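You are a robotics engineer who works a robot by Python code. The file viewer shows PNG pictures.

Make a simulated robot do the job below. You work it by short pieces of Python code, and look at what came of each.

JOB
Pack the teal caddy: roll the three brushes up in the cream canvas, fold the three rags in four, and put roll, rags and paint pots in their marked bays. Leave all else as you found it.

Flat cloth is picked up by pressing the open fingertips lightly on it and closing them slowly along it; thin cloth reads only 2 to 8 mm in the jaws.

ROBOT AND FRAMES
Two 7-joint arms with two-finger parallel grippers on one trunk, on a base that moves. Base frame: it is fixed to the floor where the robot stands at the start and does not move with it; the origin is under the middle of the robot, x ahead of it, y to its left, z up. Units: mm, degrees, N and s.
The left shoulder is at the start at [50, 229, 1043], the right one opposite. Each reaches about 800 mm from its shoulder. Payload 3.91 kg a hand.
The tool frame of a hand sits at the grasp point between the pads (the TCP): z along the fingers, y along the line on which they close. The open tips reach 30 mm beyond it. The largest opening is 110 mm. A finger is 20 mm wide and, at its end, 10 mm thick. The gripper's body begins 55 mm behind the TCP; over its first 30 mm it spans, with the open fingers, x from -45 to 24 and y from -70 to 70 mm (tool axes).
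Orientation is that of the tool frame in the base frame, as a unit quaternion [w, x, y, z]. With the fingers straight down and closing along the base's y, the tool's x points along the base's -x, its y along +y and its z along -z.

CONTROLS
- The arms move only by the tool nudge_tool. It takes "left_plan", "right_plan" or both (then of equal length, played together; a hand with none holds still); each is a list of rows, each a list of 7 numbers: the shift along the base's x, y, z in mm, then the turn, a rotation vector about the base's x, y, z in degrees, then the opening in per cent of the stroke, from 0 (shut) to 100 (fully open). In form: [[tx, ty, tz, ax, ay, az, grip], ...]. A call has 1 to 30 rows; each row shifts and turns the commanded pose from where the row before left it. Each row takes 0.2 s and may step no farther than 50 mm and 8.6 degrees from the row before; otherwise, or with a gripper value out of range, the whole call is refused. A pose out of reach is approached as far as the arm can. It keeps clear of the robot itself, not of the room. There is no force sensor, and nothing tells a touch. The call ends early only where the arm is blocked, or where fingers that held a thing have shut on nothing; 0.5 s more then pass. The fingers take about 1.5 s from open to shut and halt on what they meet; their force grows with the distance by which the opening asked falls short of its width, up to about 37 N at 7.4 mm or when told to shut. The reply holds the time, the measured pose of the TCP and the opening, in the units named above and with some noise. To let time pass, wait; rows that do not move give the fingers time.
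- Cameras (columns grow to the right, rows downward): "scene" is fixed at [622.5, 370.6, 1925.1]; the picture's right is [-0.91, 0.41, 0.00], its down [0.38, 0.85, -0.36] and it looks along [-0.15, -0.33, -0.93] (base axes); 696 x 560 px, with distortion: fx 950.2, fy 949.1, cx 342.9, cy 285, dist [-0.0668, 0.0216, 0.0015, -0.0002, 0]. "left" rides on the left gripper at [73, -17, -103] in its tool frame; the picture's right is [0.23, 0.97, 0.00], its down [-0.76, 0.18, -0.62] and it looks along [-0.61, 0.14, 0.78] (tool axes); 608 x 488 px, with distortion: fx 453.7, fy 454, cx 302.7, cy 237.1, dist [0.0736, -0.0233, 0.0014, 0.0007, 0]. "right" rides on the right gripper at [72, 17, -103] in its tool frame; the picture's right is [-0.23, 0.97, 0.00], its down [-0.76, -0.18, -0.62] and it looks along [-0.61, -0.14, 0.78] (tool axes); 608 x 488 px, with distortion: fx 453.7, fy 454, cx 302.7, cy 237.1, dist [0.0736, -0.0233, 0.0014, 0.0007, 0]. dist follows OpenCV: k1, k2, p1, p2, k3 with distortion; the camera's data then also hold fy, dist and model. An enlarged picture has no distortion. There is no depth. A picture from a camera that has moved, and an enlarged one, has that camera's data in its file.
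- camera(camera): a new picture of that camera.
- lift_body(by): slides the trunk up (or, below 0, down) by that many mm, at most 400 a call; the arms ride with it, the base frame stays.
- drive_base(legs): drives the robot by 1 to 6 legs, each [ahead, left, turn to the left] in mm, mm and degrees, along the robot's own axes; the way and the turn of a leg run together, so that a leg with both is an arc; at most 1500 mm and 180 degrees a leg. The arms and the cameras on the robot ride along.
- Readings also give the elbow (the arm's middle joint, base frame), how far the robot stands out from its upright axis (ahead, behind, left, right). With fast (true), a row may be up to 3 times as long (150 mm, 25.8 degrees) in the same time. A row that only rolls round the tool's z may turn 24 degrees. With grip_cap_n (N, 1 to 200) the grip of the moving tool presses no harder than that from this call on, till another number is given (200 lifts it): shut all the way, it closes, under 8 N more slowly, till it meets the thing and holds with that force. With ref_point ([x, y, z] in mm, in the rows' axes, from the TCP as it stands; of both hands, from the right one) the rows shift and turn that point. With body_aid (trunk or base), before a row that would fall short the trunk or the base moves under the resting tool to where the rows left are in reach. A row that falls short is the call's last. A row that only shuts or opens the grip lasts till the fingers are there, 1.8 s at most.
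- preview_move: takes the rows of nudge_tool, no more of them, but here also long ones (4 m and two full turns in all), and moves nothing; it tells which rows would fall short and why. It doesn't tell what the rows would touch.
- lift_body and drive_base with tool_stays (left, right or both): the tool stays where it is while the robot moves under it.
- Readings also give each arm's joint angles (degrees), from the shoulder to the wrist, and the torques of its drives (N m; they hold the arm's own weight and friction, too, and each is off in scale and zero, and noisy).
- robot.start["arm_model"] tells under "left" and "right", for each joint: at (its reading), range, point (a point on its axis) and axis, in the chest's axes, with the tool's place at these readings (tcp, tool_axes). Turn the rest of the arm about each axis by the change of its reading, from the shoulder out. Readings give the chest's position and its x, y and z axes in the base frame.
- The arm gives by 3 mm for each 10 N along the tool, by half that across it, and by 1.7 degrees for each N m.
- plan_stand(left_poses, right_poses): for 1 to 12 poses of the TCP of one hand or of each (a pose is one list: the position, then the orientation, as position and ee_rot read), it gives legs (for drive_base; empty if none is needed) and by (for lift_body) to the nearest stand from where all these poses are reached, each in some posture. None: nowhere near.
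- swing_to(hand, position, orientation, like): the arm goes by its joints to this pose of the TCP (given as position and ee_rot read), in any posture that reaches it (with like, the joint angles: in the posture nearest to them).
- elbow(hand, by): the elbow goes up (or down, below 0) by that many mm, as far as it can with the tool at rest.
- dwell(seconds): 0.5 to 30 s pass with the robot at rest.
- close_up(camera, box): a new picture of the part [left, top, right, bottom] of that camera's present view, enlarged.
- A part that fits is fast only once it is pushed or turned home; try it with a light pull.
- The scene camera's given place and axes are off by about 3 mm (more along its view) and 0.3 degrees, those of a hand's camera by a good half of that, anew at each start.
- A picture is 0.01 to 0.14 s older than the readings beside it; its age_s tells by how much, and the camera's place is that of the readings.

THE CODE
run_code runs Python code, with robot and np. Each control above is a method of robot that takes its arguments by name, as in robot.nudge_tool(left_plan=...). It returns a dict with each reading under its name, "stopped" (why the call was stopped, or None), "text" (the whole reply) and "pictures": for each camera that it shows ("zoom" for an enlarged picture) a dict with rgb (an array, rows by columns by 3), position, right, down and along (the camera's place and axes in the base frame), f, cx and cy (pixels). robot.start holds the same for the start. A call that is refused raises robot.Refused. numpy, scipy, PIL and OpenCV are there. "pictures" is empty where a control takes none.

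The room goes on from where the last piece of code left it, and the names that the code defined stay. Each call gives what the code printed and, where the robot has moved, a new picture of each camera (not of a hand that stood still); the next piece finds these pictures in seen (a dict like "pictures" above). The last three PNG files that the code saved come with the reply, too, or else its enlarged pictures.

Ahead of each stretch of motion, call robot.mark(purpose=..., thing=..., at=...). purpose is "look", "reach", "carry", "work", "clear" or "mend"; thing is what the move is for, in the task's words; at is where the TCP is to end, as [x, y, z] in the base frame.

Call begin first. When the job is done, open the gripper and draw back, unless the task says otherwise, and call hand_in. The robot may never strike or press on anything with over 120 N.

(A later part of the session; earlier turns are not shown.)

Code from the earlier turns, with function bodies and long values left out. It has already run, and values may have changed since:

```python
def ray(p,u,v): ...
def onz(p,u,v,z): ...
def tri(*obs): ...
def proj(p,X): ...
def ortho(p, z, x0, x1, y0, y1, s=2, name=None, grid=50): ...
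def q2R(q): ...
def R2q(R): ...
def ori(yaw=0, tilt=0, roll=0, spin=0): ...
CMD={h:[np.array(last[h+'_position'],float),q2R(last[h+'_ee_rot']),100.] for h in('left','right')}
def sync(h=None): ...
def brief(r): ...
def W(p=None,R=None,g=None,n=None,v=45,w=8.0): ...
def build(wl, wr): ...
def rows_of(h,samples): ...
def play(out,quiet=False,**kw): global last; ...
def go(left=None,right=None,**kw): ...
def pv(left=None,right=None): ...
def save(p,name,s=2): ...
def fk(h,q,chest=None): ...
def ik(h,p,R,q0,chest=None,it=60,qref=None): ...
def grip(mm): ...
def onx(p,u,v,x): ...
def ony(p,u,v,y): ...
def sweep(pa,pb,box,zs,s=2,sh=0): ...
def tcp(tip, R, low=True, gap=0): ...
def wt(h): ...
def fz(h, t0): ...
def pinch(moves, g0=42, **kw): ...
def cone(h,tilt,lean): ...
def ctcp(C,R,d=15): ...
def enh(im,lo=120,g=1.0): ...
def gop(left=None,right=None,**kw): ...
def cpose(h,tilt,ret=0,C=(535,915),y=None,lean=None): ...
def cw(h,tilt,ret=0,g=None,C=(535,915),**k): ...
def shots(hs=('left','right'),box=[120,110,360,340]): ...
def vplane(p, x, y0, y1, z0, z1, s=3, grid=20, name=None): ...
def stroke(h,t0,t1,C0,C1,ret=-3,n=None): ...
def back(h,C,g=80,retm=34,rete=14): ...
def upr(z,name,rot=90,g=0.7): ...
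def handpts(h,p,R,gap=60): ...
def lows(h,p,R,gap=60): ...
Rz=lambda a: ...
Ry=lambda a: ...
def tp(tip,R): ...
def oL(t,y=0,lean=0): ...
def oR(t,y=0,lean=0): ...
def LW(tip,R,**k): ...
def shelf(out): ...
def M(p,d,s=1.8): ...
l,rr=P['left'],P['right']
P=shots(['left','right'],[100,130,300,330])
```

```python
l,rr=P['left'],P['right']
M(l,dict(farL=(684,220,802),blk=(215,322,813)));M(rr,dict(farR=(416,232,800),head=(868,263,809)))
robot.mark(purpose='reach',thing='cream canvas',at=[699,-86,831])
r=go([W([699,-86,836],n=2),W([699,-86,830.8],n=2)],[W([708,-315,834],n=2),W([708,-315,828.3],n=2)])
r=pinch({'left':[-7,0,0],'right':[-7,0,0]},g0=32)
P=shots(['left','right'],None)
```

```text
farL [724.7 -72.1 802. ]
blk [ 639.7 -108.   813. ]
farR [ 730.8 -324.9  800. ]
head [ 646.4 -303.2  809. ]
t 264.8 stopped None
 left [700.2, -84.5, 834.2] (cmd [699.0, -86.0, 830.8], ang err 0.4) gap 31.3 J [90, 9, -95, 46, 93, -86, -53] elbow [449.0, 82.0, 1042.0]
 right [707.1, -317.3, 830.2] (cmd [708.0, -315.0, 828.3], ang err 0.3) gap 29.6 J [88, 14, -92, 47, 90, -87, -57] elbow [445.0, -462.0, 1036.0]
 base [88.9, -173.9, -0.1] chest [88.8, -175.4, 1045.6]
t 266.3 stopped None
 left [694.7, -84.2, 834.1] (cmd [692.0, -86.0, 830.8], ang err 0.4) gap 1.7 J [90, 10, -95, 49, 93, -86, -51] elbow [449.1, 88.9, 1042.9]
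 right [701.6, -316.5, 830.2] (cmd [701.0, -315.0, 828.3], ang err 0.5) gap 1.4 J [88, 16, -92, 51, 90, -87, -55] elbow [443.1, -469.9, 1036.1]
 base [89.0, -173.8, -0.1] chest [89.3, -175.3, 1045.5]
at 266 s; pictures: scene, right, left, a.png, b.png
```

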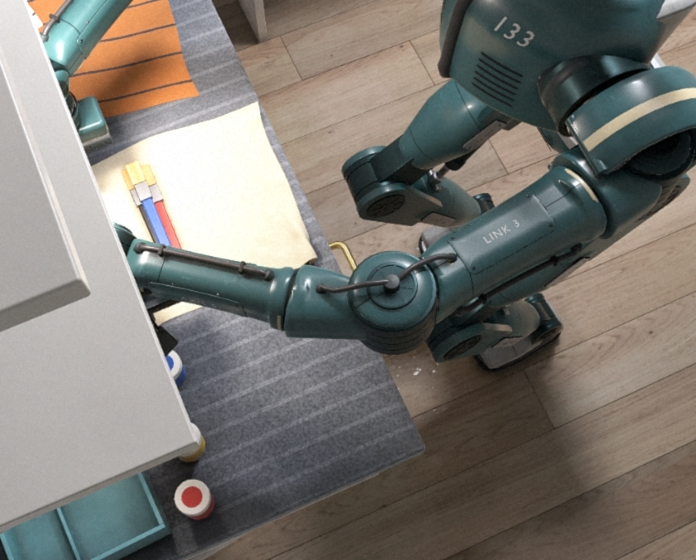

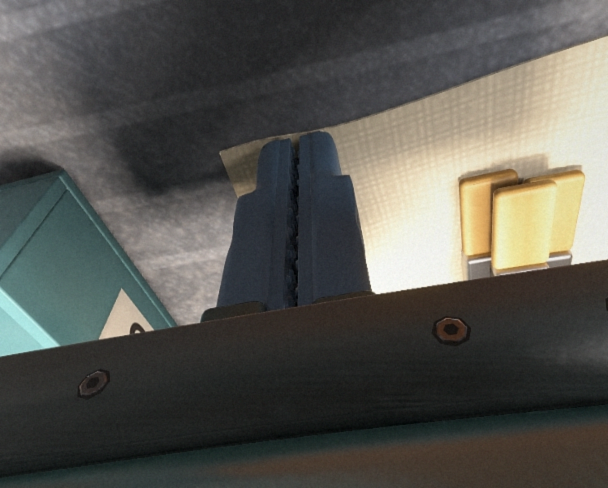

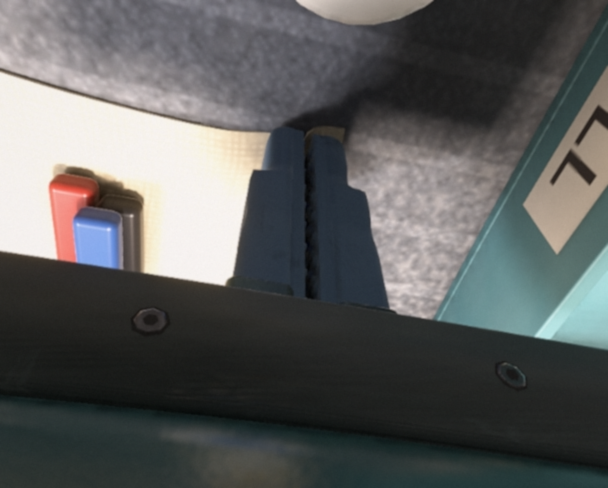

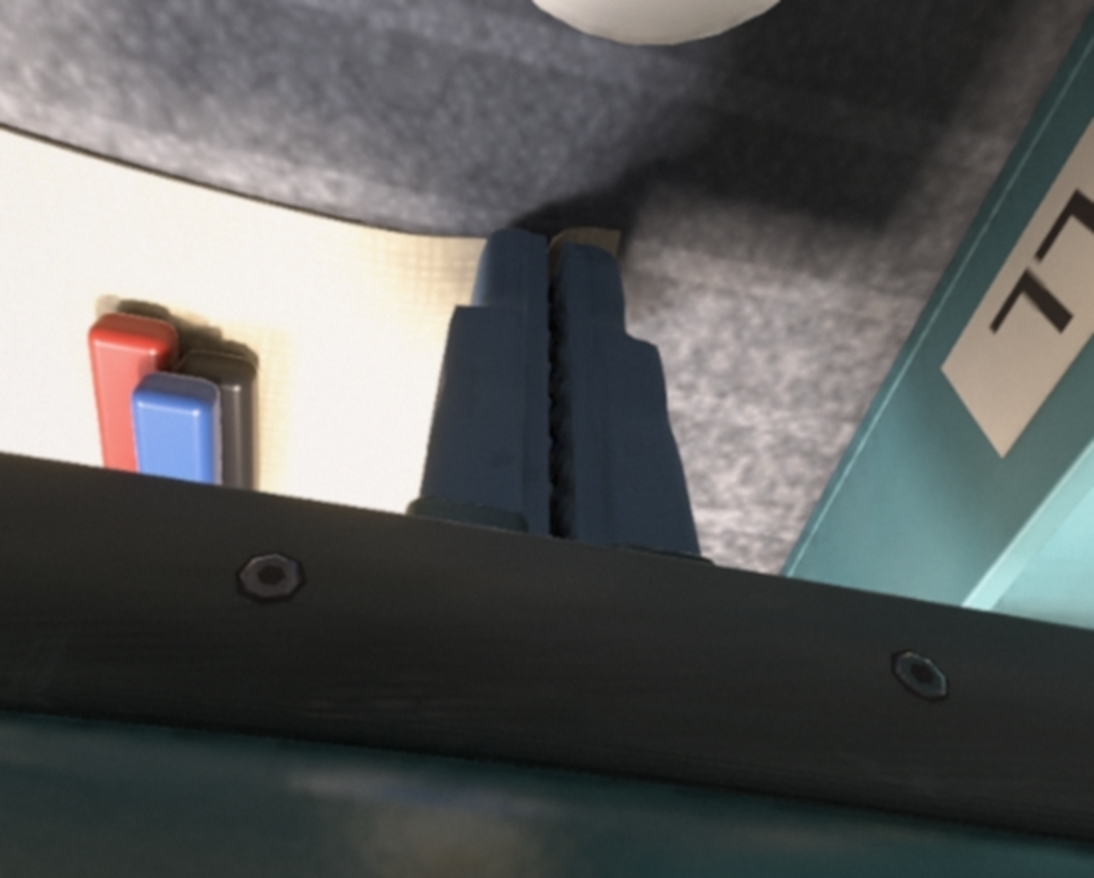

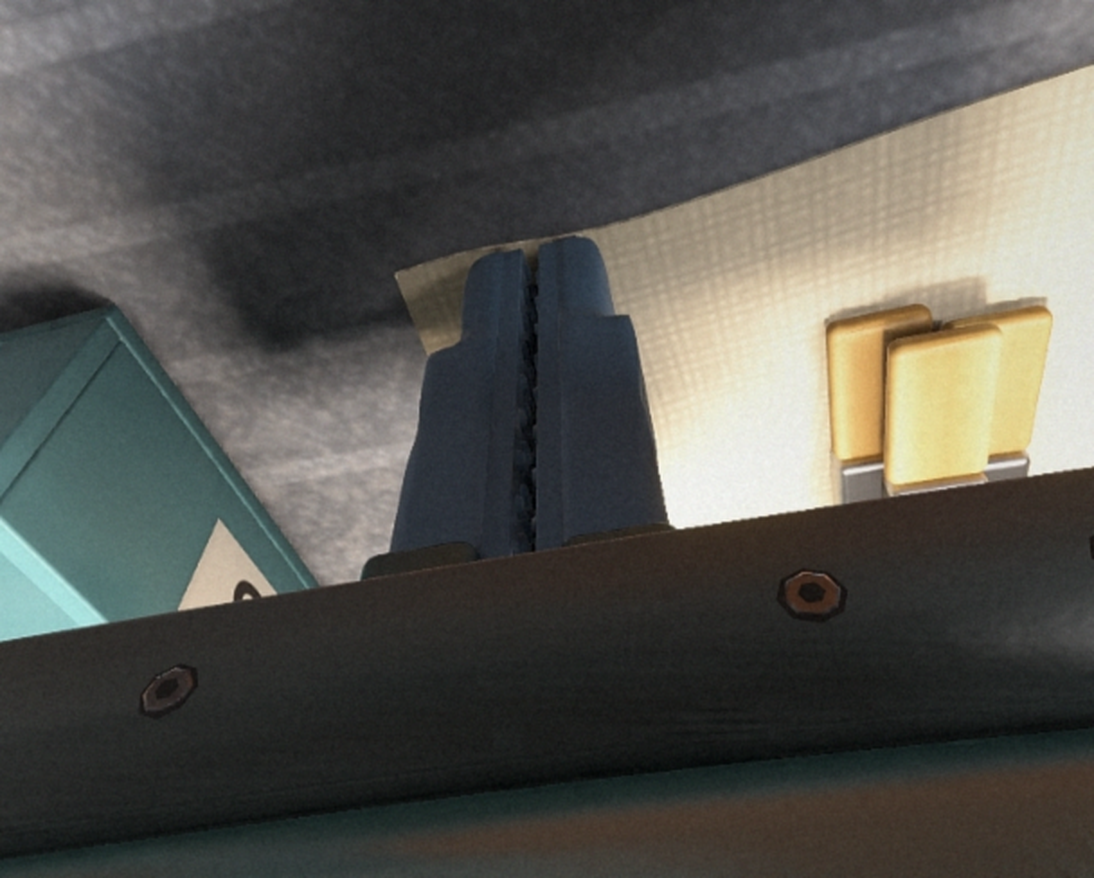

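```python
robot.mark(purpose='mend',thing='cream canvas',at=[708,-314,826])
r=go(None,[W([706,-313,833],g=grip(16),n=2),W([708,-313,833],g=grip(32),n=3)],quiet=True)
t0=wt('right')
r=go(None,[W([708,-313,825.8],n=3)])
print('force',fz('right',t0))
P=shots(['right'],None)
```

```text
t 268.8 stopped None
 left [694.4, -84.2, 834.1] (cmd [692.0, -86.0, 830.8], ang err 0.5) gap 1.4 J [90, 10, -95, 49, 93, -86, -51] elbow [449.1, 88.9, 1042.9]
 right [708.2, -315.1, 830.1] (cmd [708.0, -313.0, 825.8], ang err 0.3) gap 32.3 J [88, 14, -92, 46, 90, -87, -58] elbow [444.9, -459.1, 1035.1]
 base [88.9, -173.9, -0.1] chest [88.7, -175.2, 1045.6]
force 9.178428519381441
at 269 s; pictures: scene, right, a.png
```

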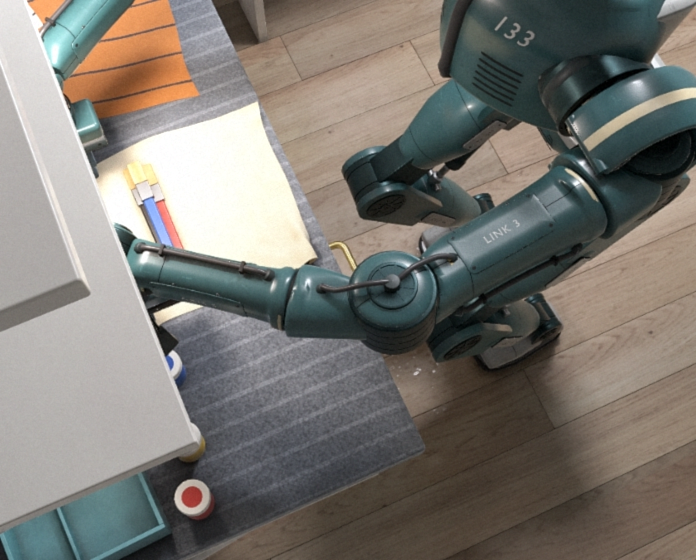

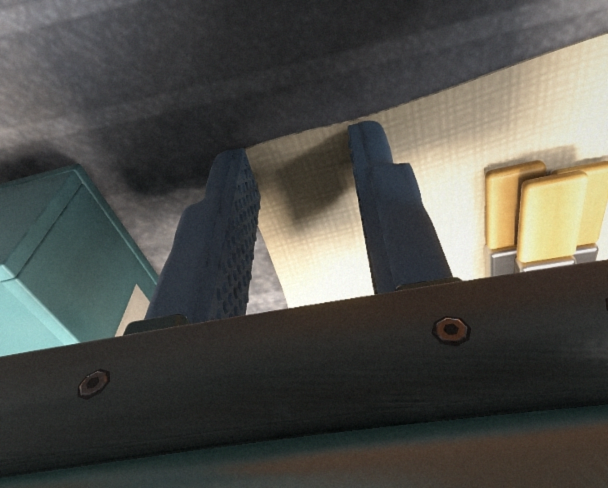

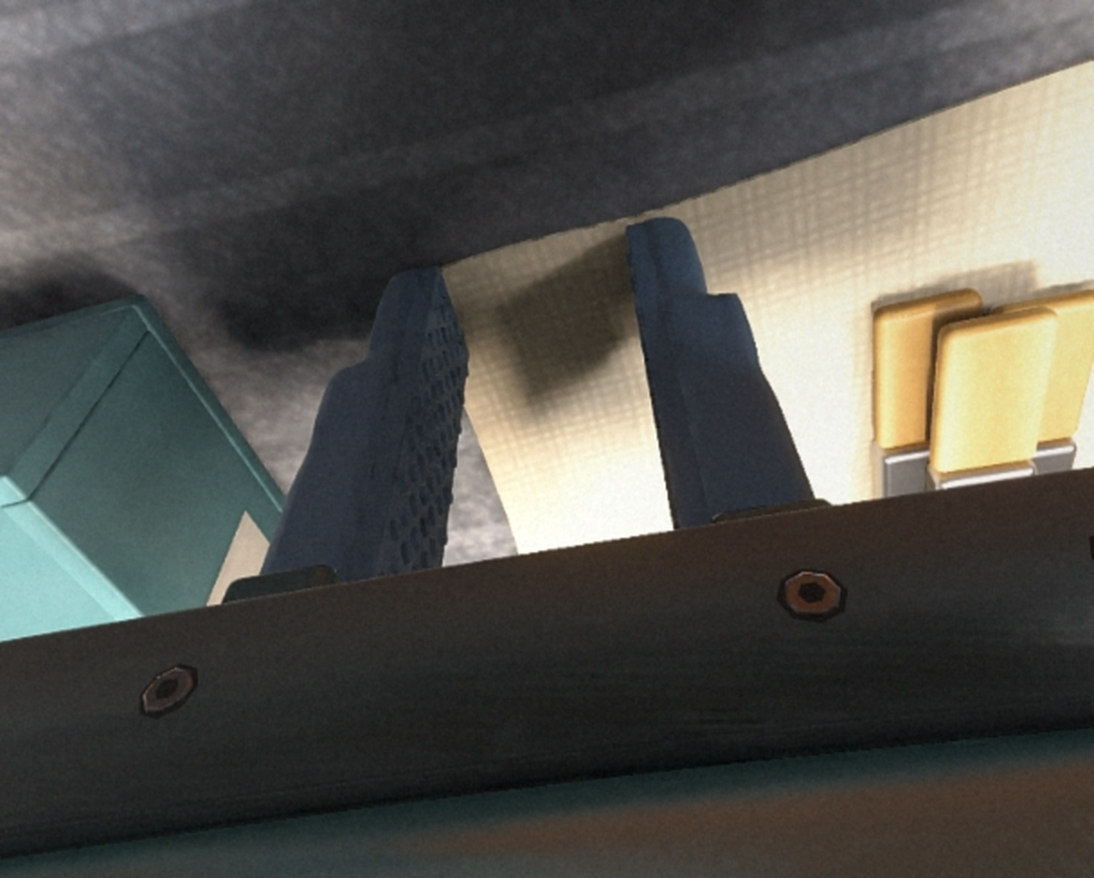

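```python
rr=P['right'];M(rr,dict(edge=(470,405,800),edge2=(515,550,800),side=(445,266,800),head=(925,298,809)))
r=go(None,[W([707,-313,833],n=2),W([696,-312.5,833],g=grip(36),n=2),W([696,-312.5,827],n=3)])
r=pinch({'right':[-3,0,0]},g0=37)
P=shots(['right','left'],None)
```

```text
edge [ 728.8 -291.9  800. ]
edge2 [ 730.4 -247.9  800. ]
side [ 724.3 -323.2  800. ]
head [ 643.6 -303.2  809. ]
t 270.4 stopped None
 left [694.5, -84.2, 834.1] (cmd [692.0, -86.0, 830.8], ang err 0.4) gap 1.4 J [90, 10, -95, 49, 93, -86, -51] elbow [449.1, 88.9, 1042.9]
 right [695.8, -314.8, 829.8] (cmd [696.0, -312.5, 827.0], ang err 0.3) gap 36.4 J [88, 17, -92, 53, 90, -87, -54] elbow [442.0, -475.1, 1033.9]
 base [88.9, -173.9, -0.1] chest [88.9, -175.3, 1045.5]
t 278.0 stopped None
 left [694.4, -84.2, 834.1] (cmd [692.0, -86.0, 830.8], ang err 0.5) gap 1.4 J [90, 10, -95, 49, 93, -86, -51] elbow [449.1, 88.9, 1042.9]
 right [692.7, -313.8, 829.8] (cmd [693.0, -312.5, 827.0], ang err 0.2) gap 1.0 J [88, 17, -91, 54, 89, -87, -53] elbow [441.0, -476.9, 1034.0]
 base [88.9, -173.8, -0.1] chest [88.7, -175.2, 1045.5]
at 278 s; pictures: scene, right, a.png, b.png
```

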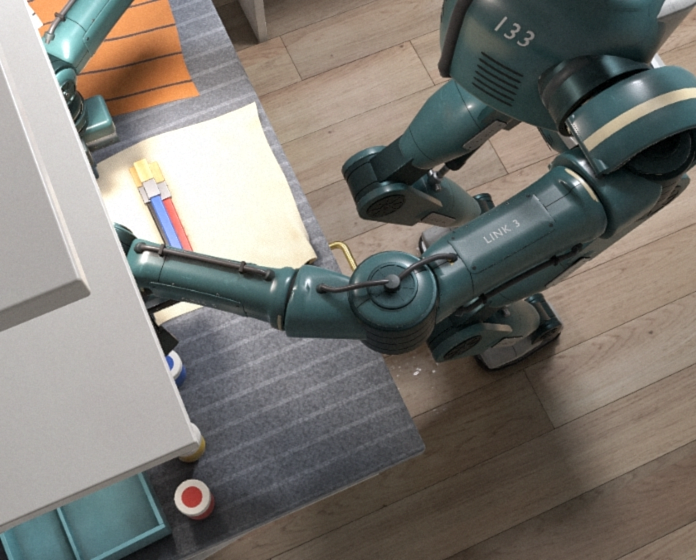

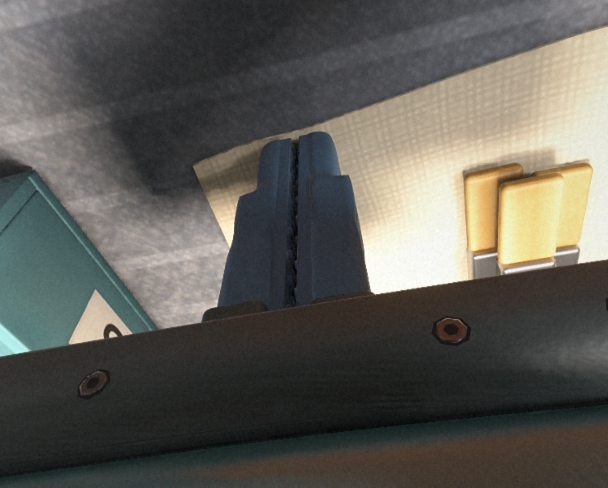

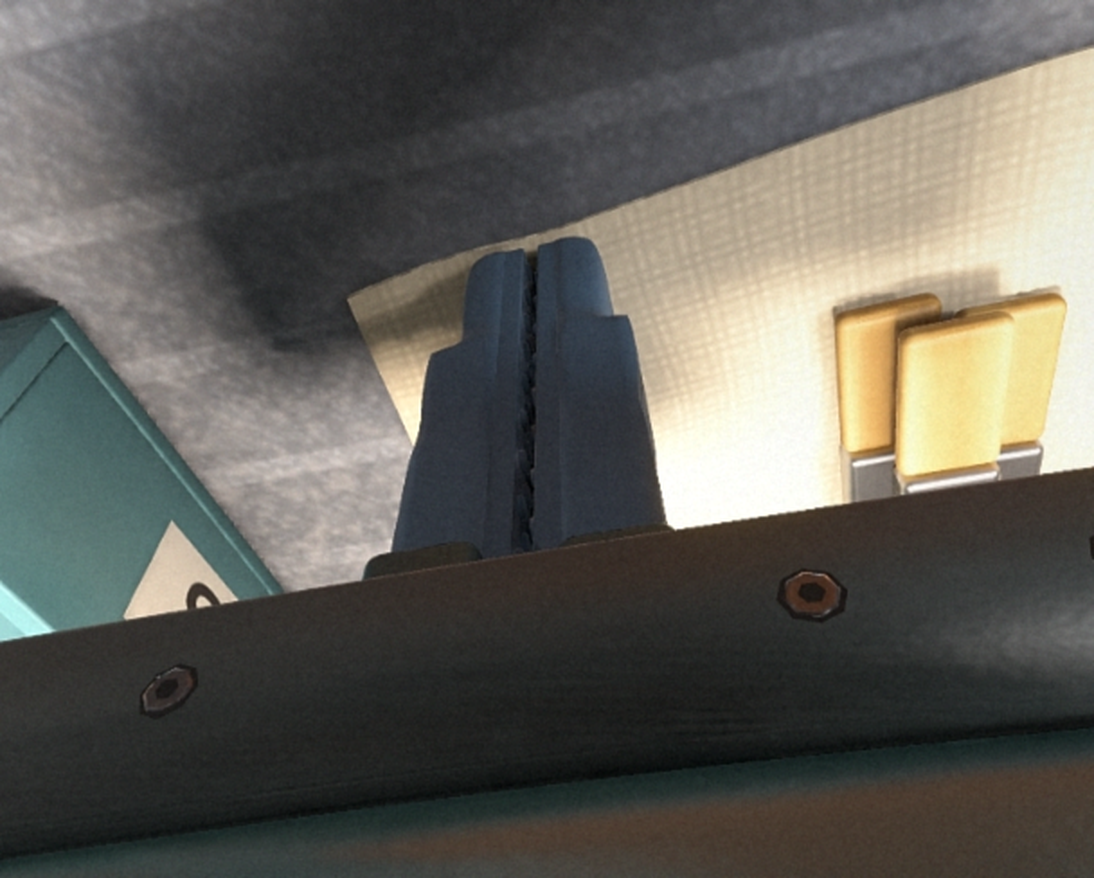

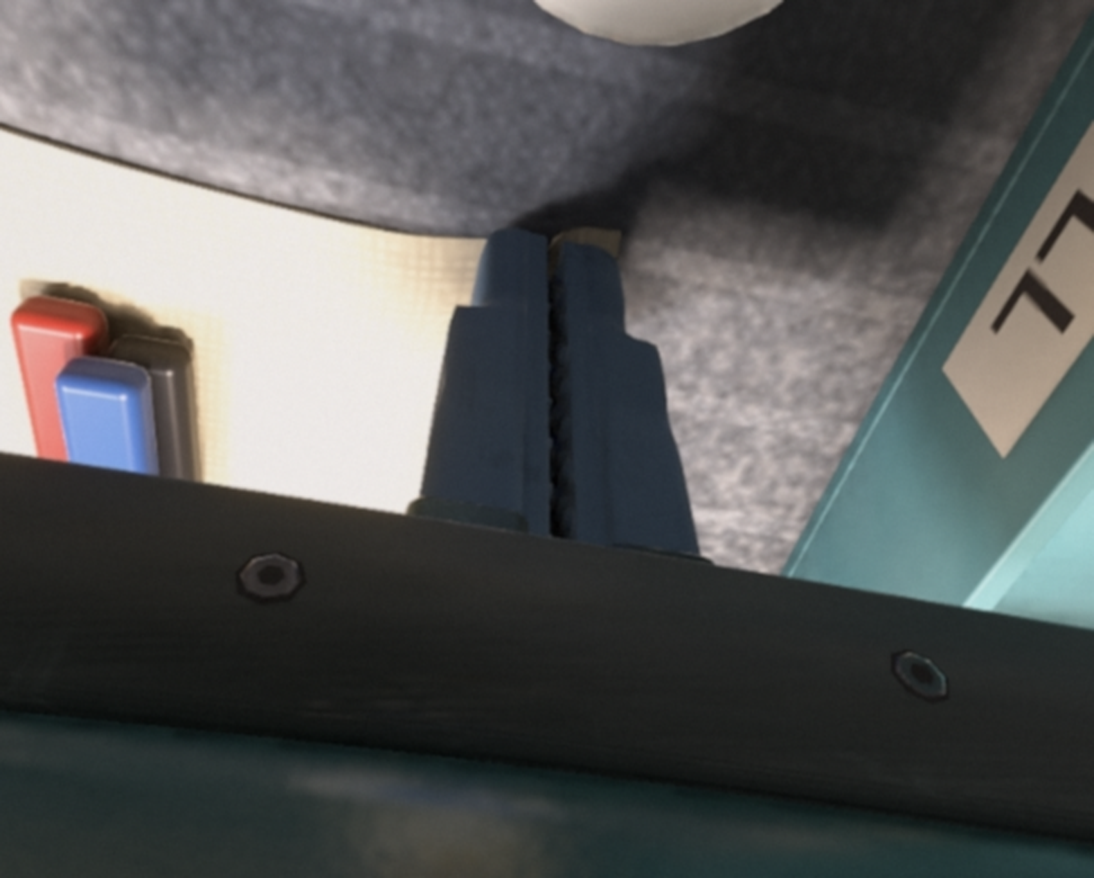

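```python
a=robot.close_up(camera='left',box=[240,95,380,205])['pictures']['zoom'];upr(a,'a.png',0,0.55)
b=robot.close_up(camera='right',box=[180,95,380,255])['pictures']['zoom'];upr(b,'b.png',0,0.55)
M(P['right'],dict(corner=(348,298,800),head=(888,303,809)));M(P['left'],dict(corner=(621,232,802),blk=(153,342,813),red=(60,305,813)))
```

```text
corner [ 728.2 -319.8  800. ]
head [ 634.2 -302.3  809. ]
corner [705.2 -71.1 802. ]
blk [ 627.9 -105.3  813. ]
red [ 613.4 -101.   813. ]
at 278 s; pictures: a.png, b.png
```

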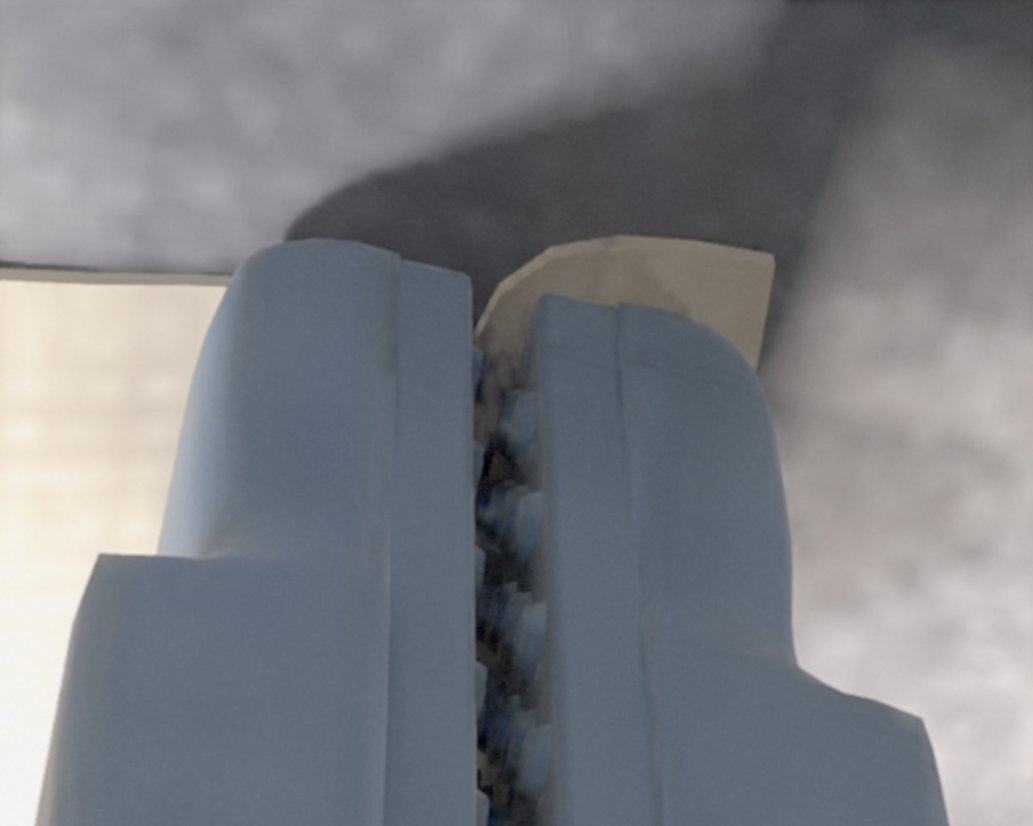

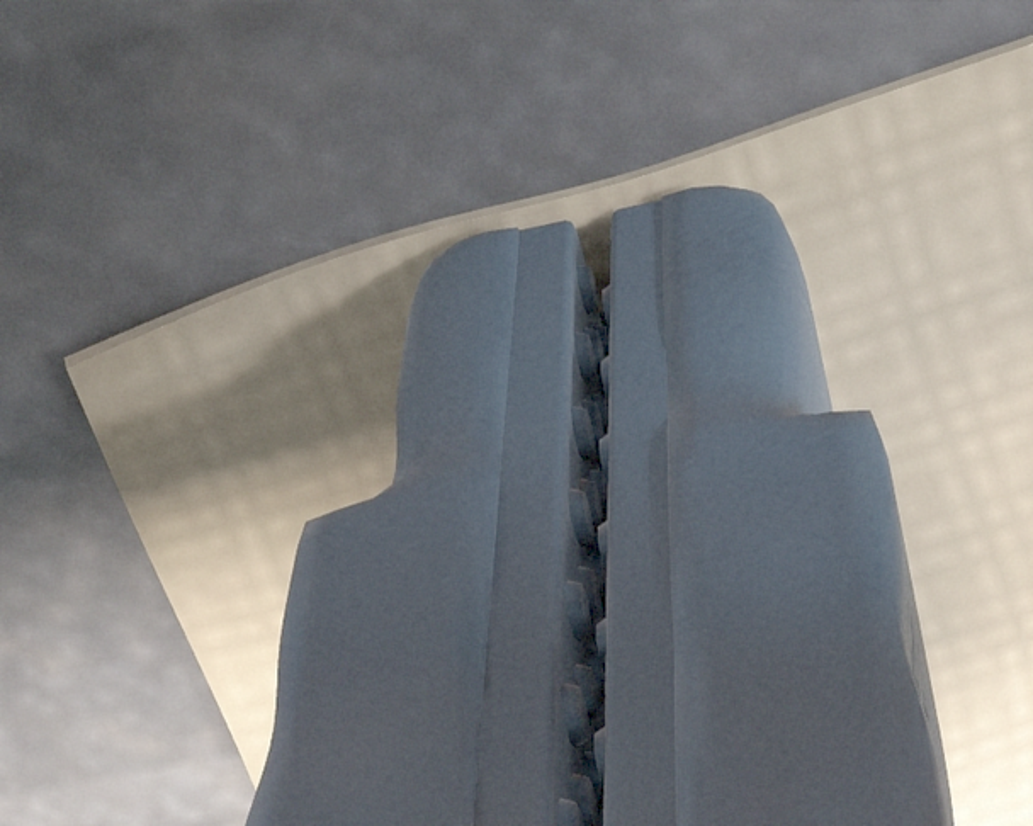

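```python
Rn=oR(0,0,22)
robot.mark(purpose='mend',thing='cream canvas',at=list(tcp([698,-305,798],Rn)))
r=go(None,[W([694,-313,836],g=grip(14),n=1),W(tcp([698,-305,806],Rn),Rn,g=grip(44),n=4),W(n=1),W(tcp([698,-305,797.3],Rn),n=2)])
def pinch2(moves,g0=42,step=5,**kw):
    gs=[g for g in np.arange(g0-step,9,-step)]+[0,0]
    out={}
    for h,d in moves.items():
        p,R,_=CMD[h];d=np.array(d,float);n=len(gs)
        out[h]=[(p+d*np.clip((i-0.3)/(n-1.3),0,1),R,grip(g)) for i,g in enumerate(gs)]
    return play(out,**kw)
r=pinch2({'right':[-14,0,0]},g0=44)
P=shots(['right','left'],None)
```

```text
t 280.0 stopped None
 left [694.4, -84.2, 834.1] (cmd [692.0, -86.0, 830.8], ang err 0.4) gap 1.4 J [90, 10, -95, 49, 93, -86, -51] elbow [448.9, 89.1, 1042.1]
 right [697.8, -318.3, 830.1] (cmd [698.0, -316.2, 828.9], ang err 0.3) gap 44.2 J [83, 25, -82, 55, 101, -79, -63] elbow [425.9, -518.9, 1009.1]
 base [88.9, -173.8, -0.1] chest [88.9, -175.2, 1043.7]
t 282.3 stopped None
 left [694.5, -84.2, 834.1] (cmd [692.0, -86.0, 830.8], ang err 0.4) gap 1.4 J [90, 10, -95, 49, 93, -86, -51] elbow [448.9, 89.1, 1042.1]
 right [683.3, -318.8, 829.9] (cmd [684.0, -316.2, 828.9], ang err 0.4) gap 2.0 J [82, 28, -82, 62, 100, -78, -59] elbow [419.1, -534.2, 1007.0]
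 base [88.9, -173.8, -0.1] chest [89.0, -175.3, 1043.6]
at 282 s; pictures: scene, right, a.png, b.png
```

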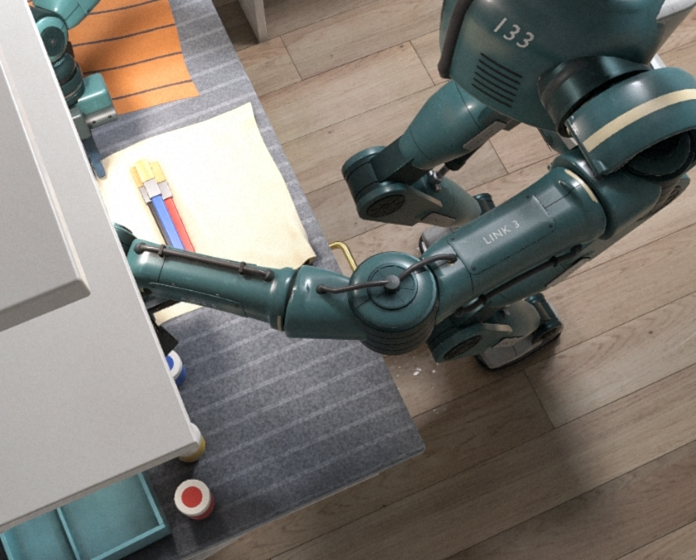

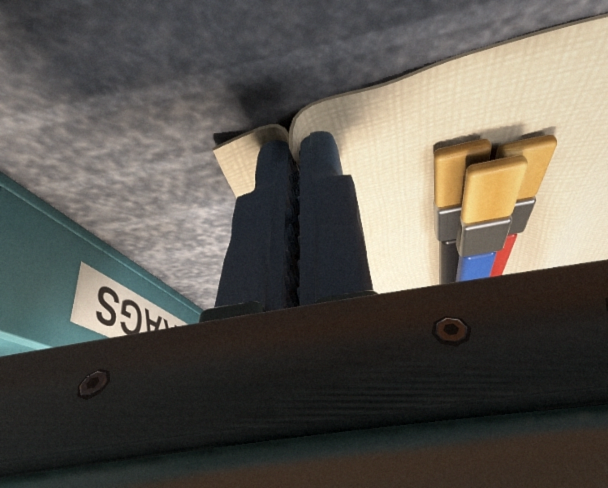

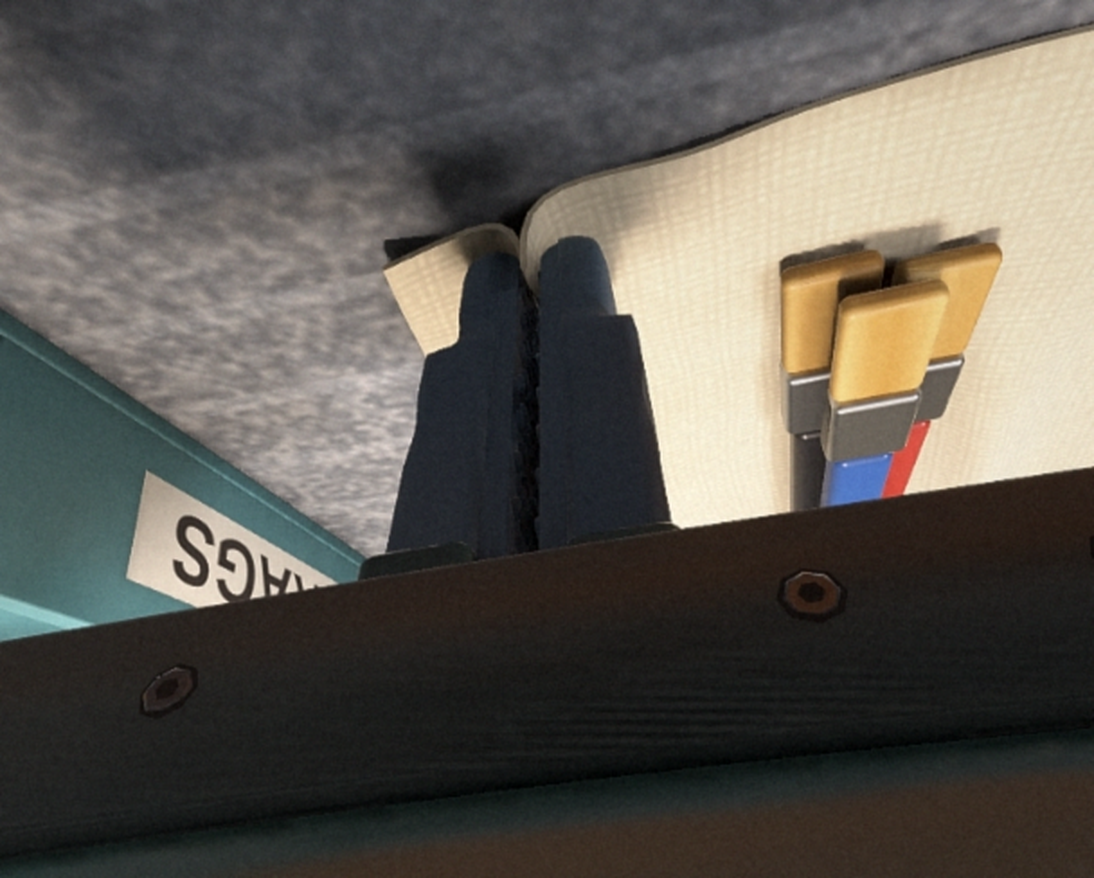

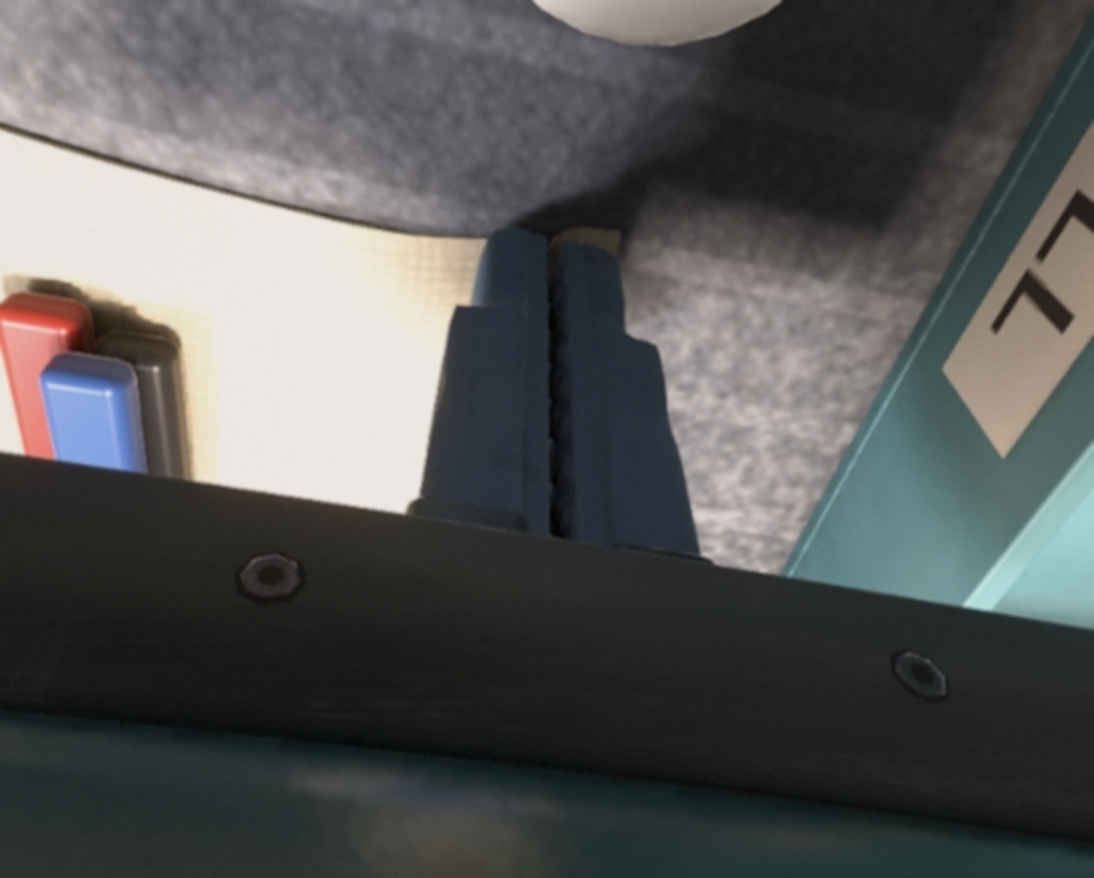

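```python
M(P['right'],dict(blk_head=(830,260,809),red_head=(948,252,809)));M(P['left'],dict(blk=(137,338,813),red=(45,302,813)))
robot.mark(purpose='work',thing='cream canvas',at=[578,-200,855])
def TW(tip,R,**k): return W(tcp(tip,R,low=False),R,**k)
T=[4,10,18,27,35,42]
pl=[(684,826),(668,846),(645,856),(620,852),(602,842),(592,833)]
pr=[(677,824),(665,839),(649,847),(631,847),(614,842),(602,835)]
L=[TW([x,-86,z],oL(t,0),v=12) for (x,z),t in zip(pl,T)]
R=[TW([x,-305,z],oR(t,0,22),v=12) for (x,z),t in zip(pr,T)]
print(lows('left',L[-1]['p'],L[-1]['R'],26),lows('right',R[-1]['p'],R[-1]['R'],26))
r=gop(L,R)
P=shots(['left','right'],[100,100,330,340])
```

```text
blk_head [ 633.6 -307.5  809. ]
red_head [ 614.1 -303.3  809. ]
blk [ 625.2 -105.2  813. ]
red [ 611.  -101.2  813. ]
{'body': 849, 'cam': 903, 'fing': 818, 'wrist': 933} {'body': 840, 'cam': 871, 'fing': 818, 'wrist': 925}
17 rows; every row is in reach
t 286.3 stopped None
 left [573.1, -84.3, 854.1] (cmd [571.9, -86.0, 855.3], ang err 0.2) gap 0.0 J [97, 33, -107, 120, 45, -77, 8] elbow [409.9, 204.0, 1072.1]
 right [582.8, -318.2, 855.4] (cmd [583.4, -316.2, 855.7], ang err 0.3) gap 2.0 J [78, 57, -87, 122, 48, -51, -21] elbow [322.0, -653.0, 1005.0]
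 base [88.9, -173.8, -0.1] chest [89.7, -175.2, 1045.2]
at 287 s; pictures: scene, right, left, a.png, b.png, c.png
```

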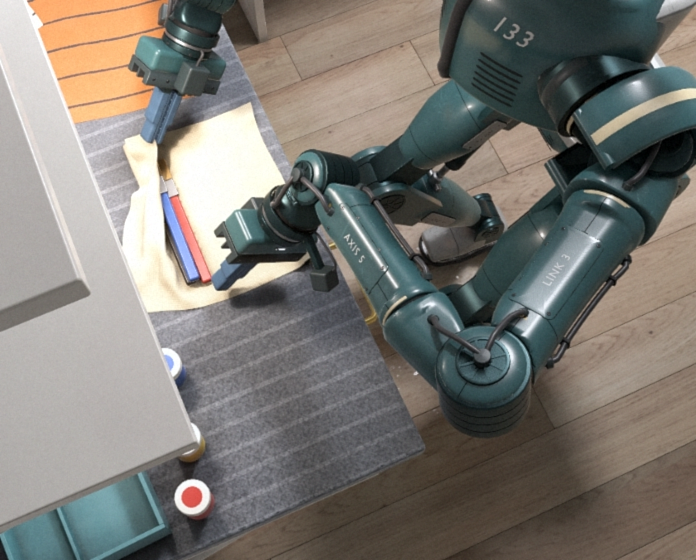

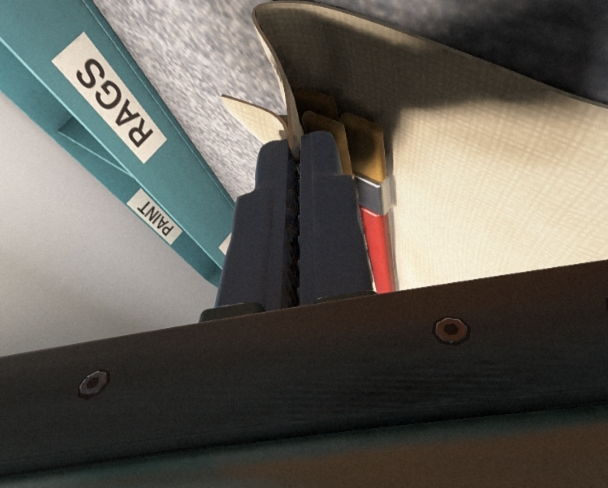

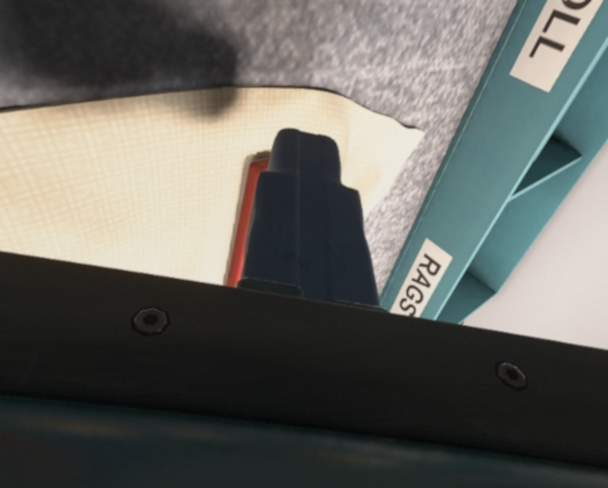

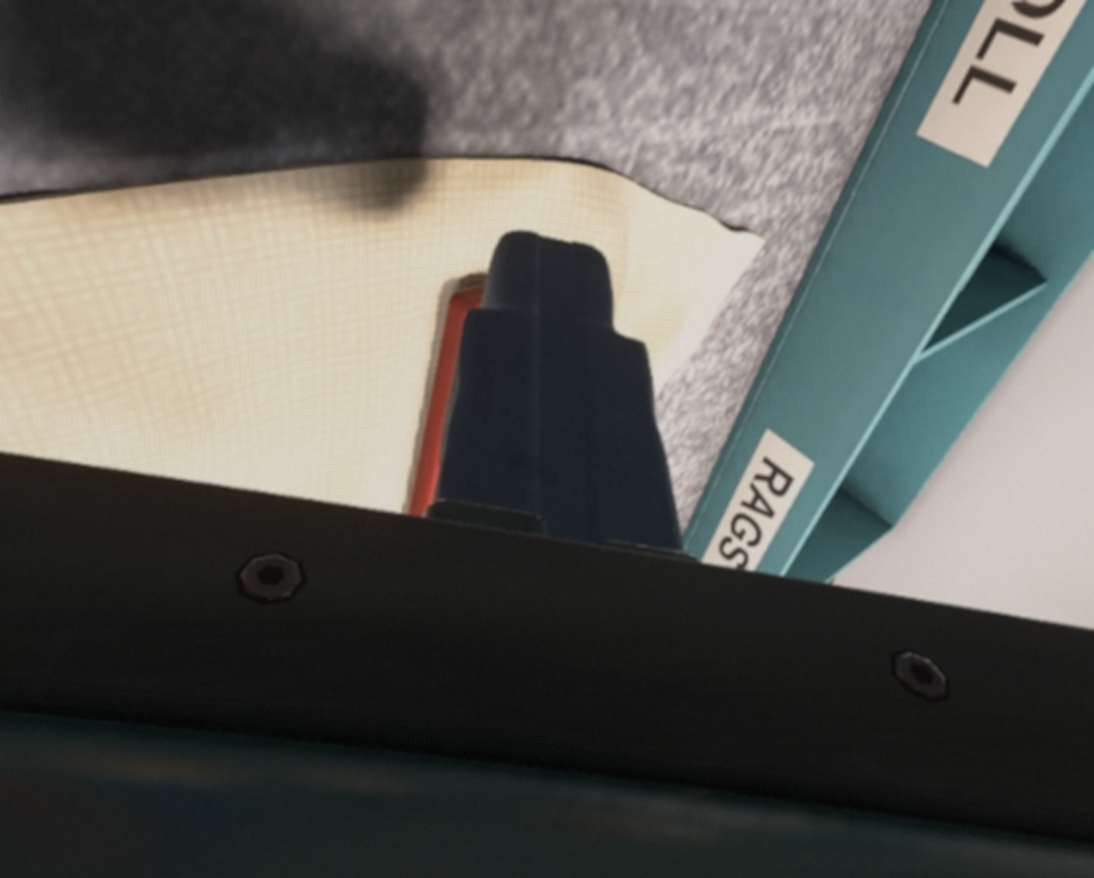

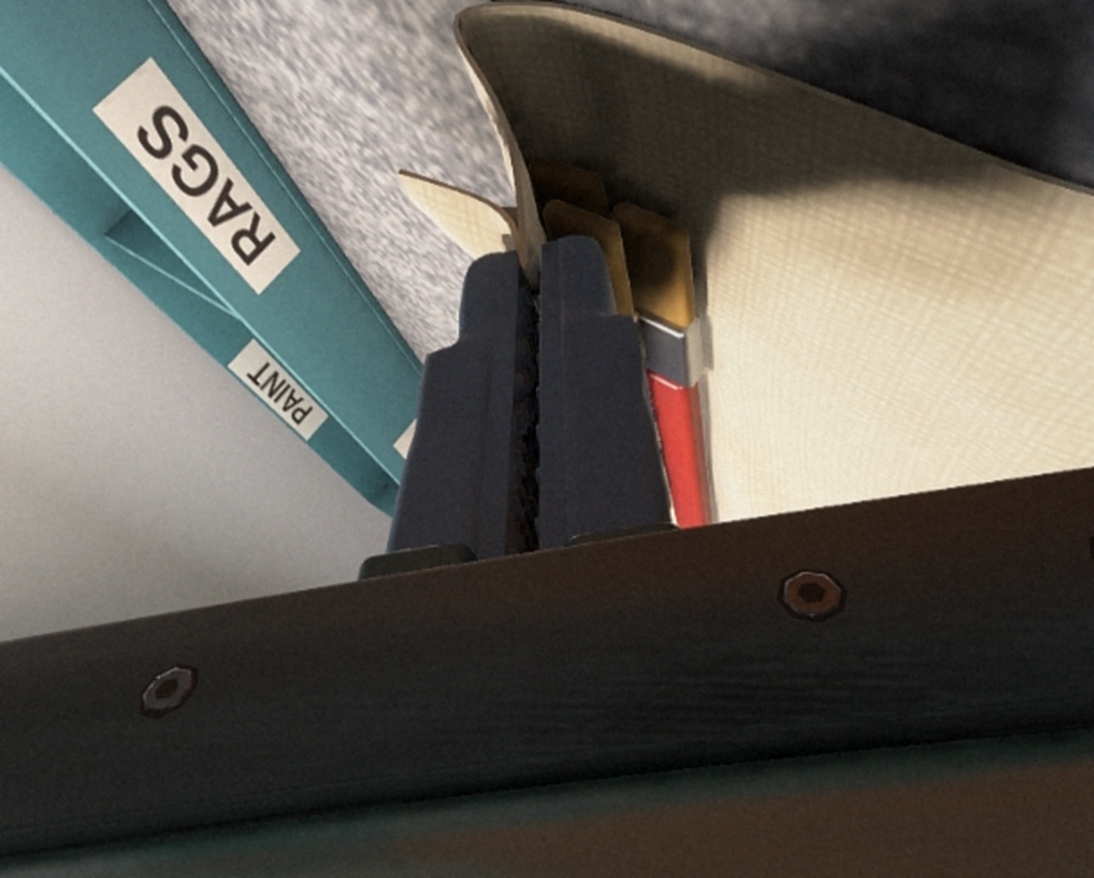

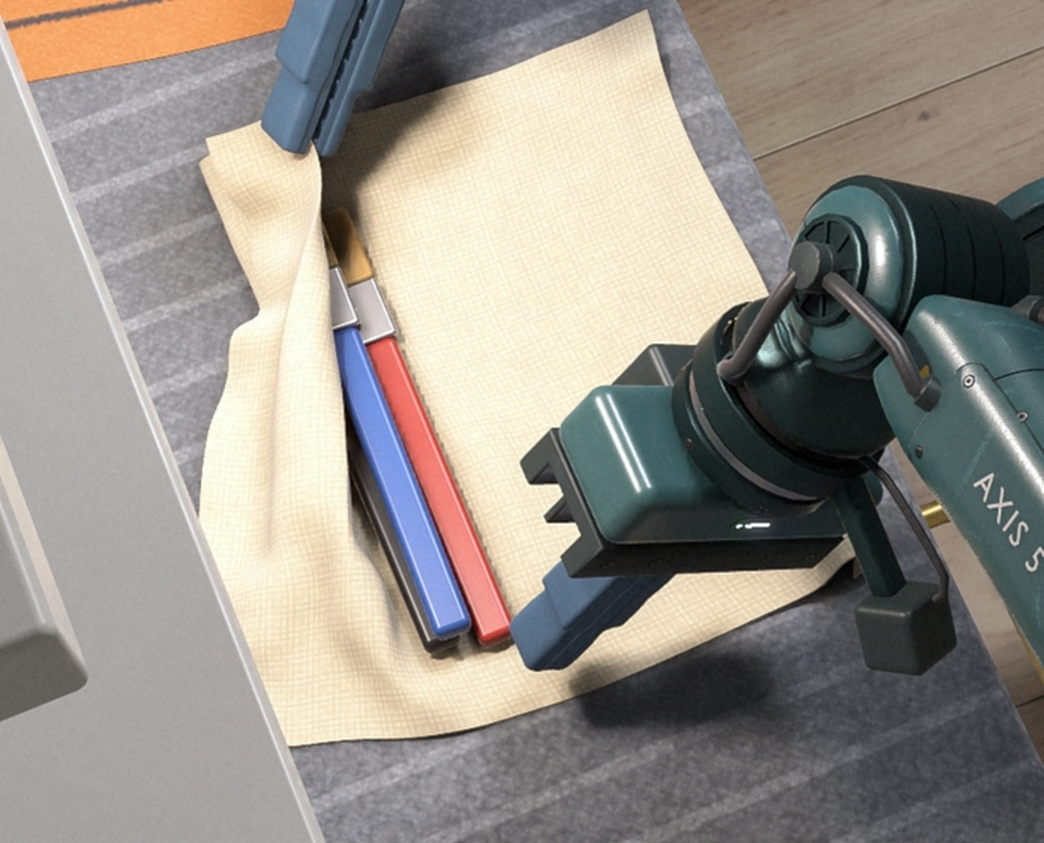

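```python
l=P['left'];M(l,dict(corner=(765,240,803),side=(680,203,804),side2=(600,165,804),edge=(655,395,803),red=(465,290,813)))
ortho(P['z'],806,440,700,-380,-30,3,'c.png')
```

```text
corner [ 723.3 -109.8  803. ]
side [668.4 -89.8 804. ]
side2 [632.5 -76.2 804. ]
edge [ 694.4 -162.8  803. ]
red [590.9 -94.6 813. ]
at 287 s; pictures: c.png
```

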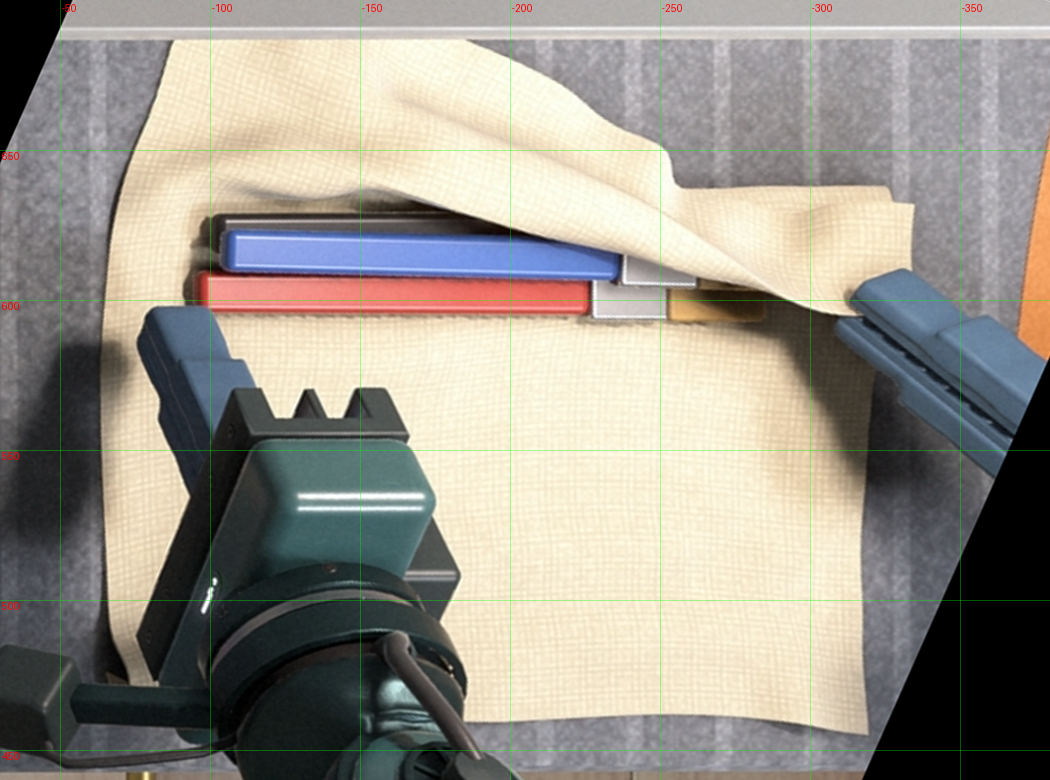

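```python
Rm=oL(0,-18,20)
robot.mark(purpose='mend',thing='cream canvas',at=list(tcp([683,-118,803],Rm)))
r=gop([W(tcp([640,-100,850],oL(18,-9,10)),oL(18,-9,10),g=grip(30)),W(tcp([683,-116,826],Rm),Rm,g=grip(44))],None)
P=shots(['left'],None)
```

```text
7 rows; every row is in reach
t 288.5 stopped None
 left [686.6, -104.8, 856.7] (cmd [686.2, -106.2, 857.6], ang err 0.3) gap 43.5 J [89, 14, -91, 47, 110, -84, -76] elbow [445.8, 106.3, 1040.9]
 right [582.9, -318.1, 855.6] (cmd [583.4, -316.2, 855.7], ang err 0.3) gap 2.0 J [78, 57, -87, 122, 48, -51, -21] elbow [321.9, -653.0, 1006.0]
 base [88.9, -173.8, -0.1] chest [89.6, -175.0, 1045.2]
at 289 s; pictures: scene, left, a.png
```

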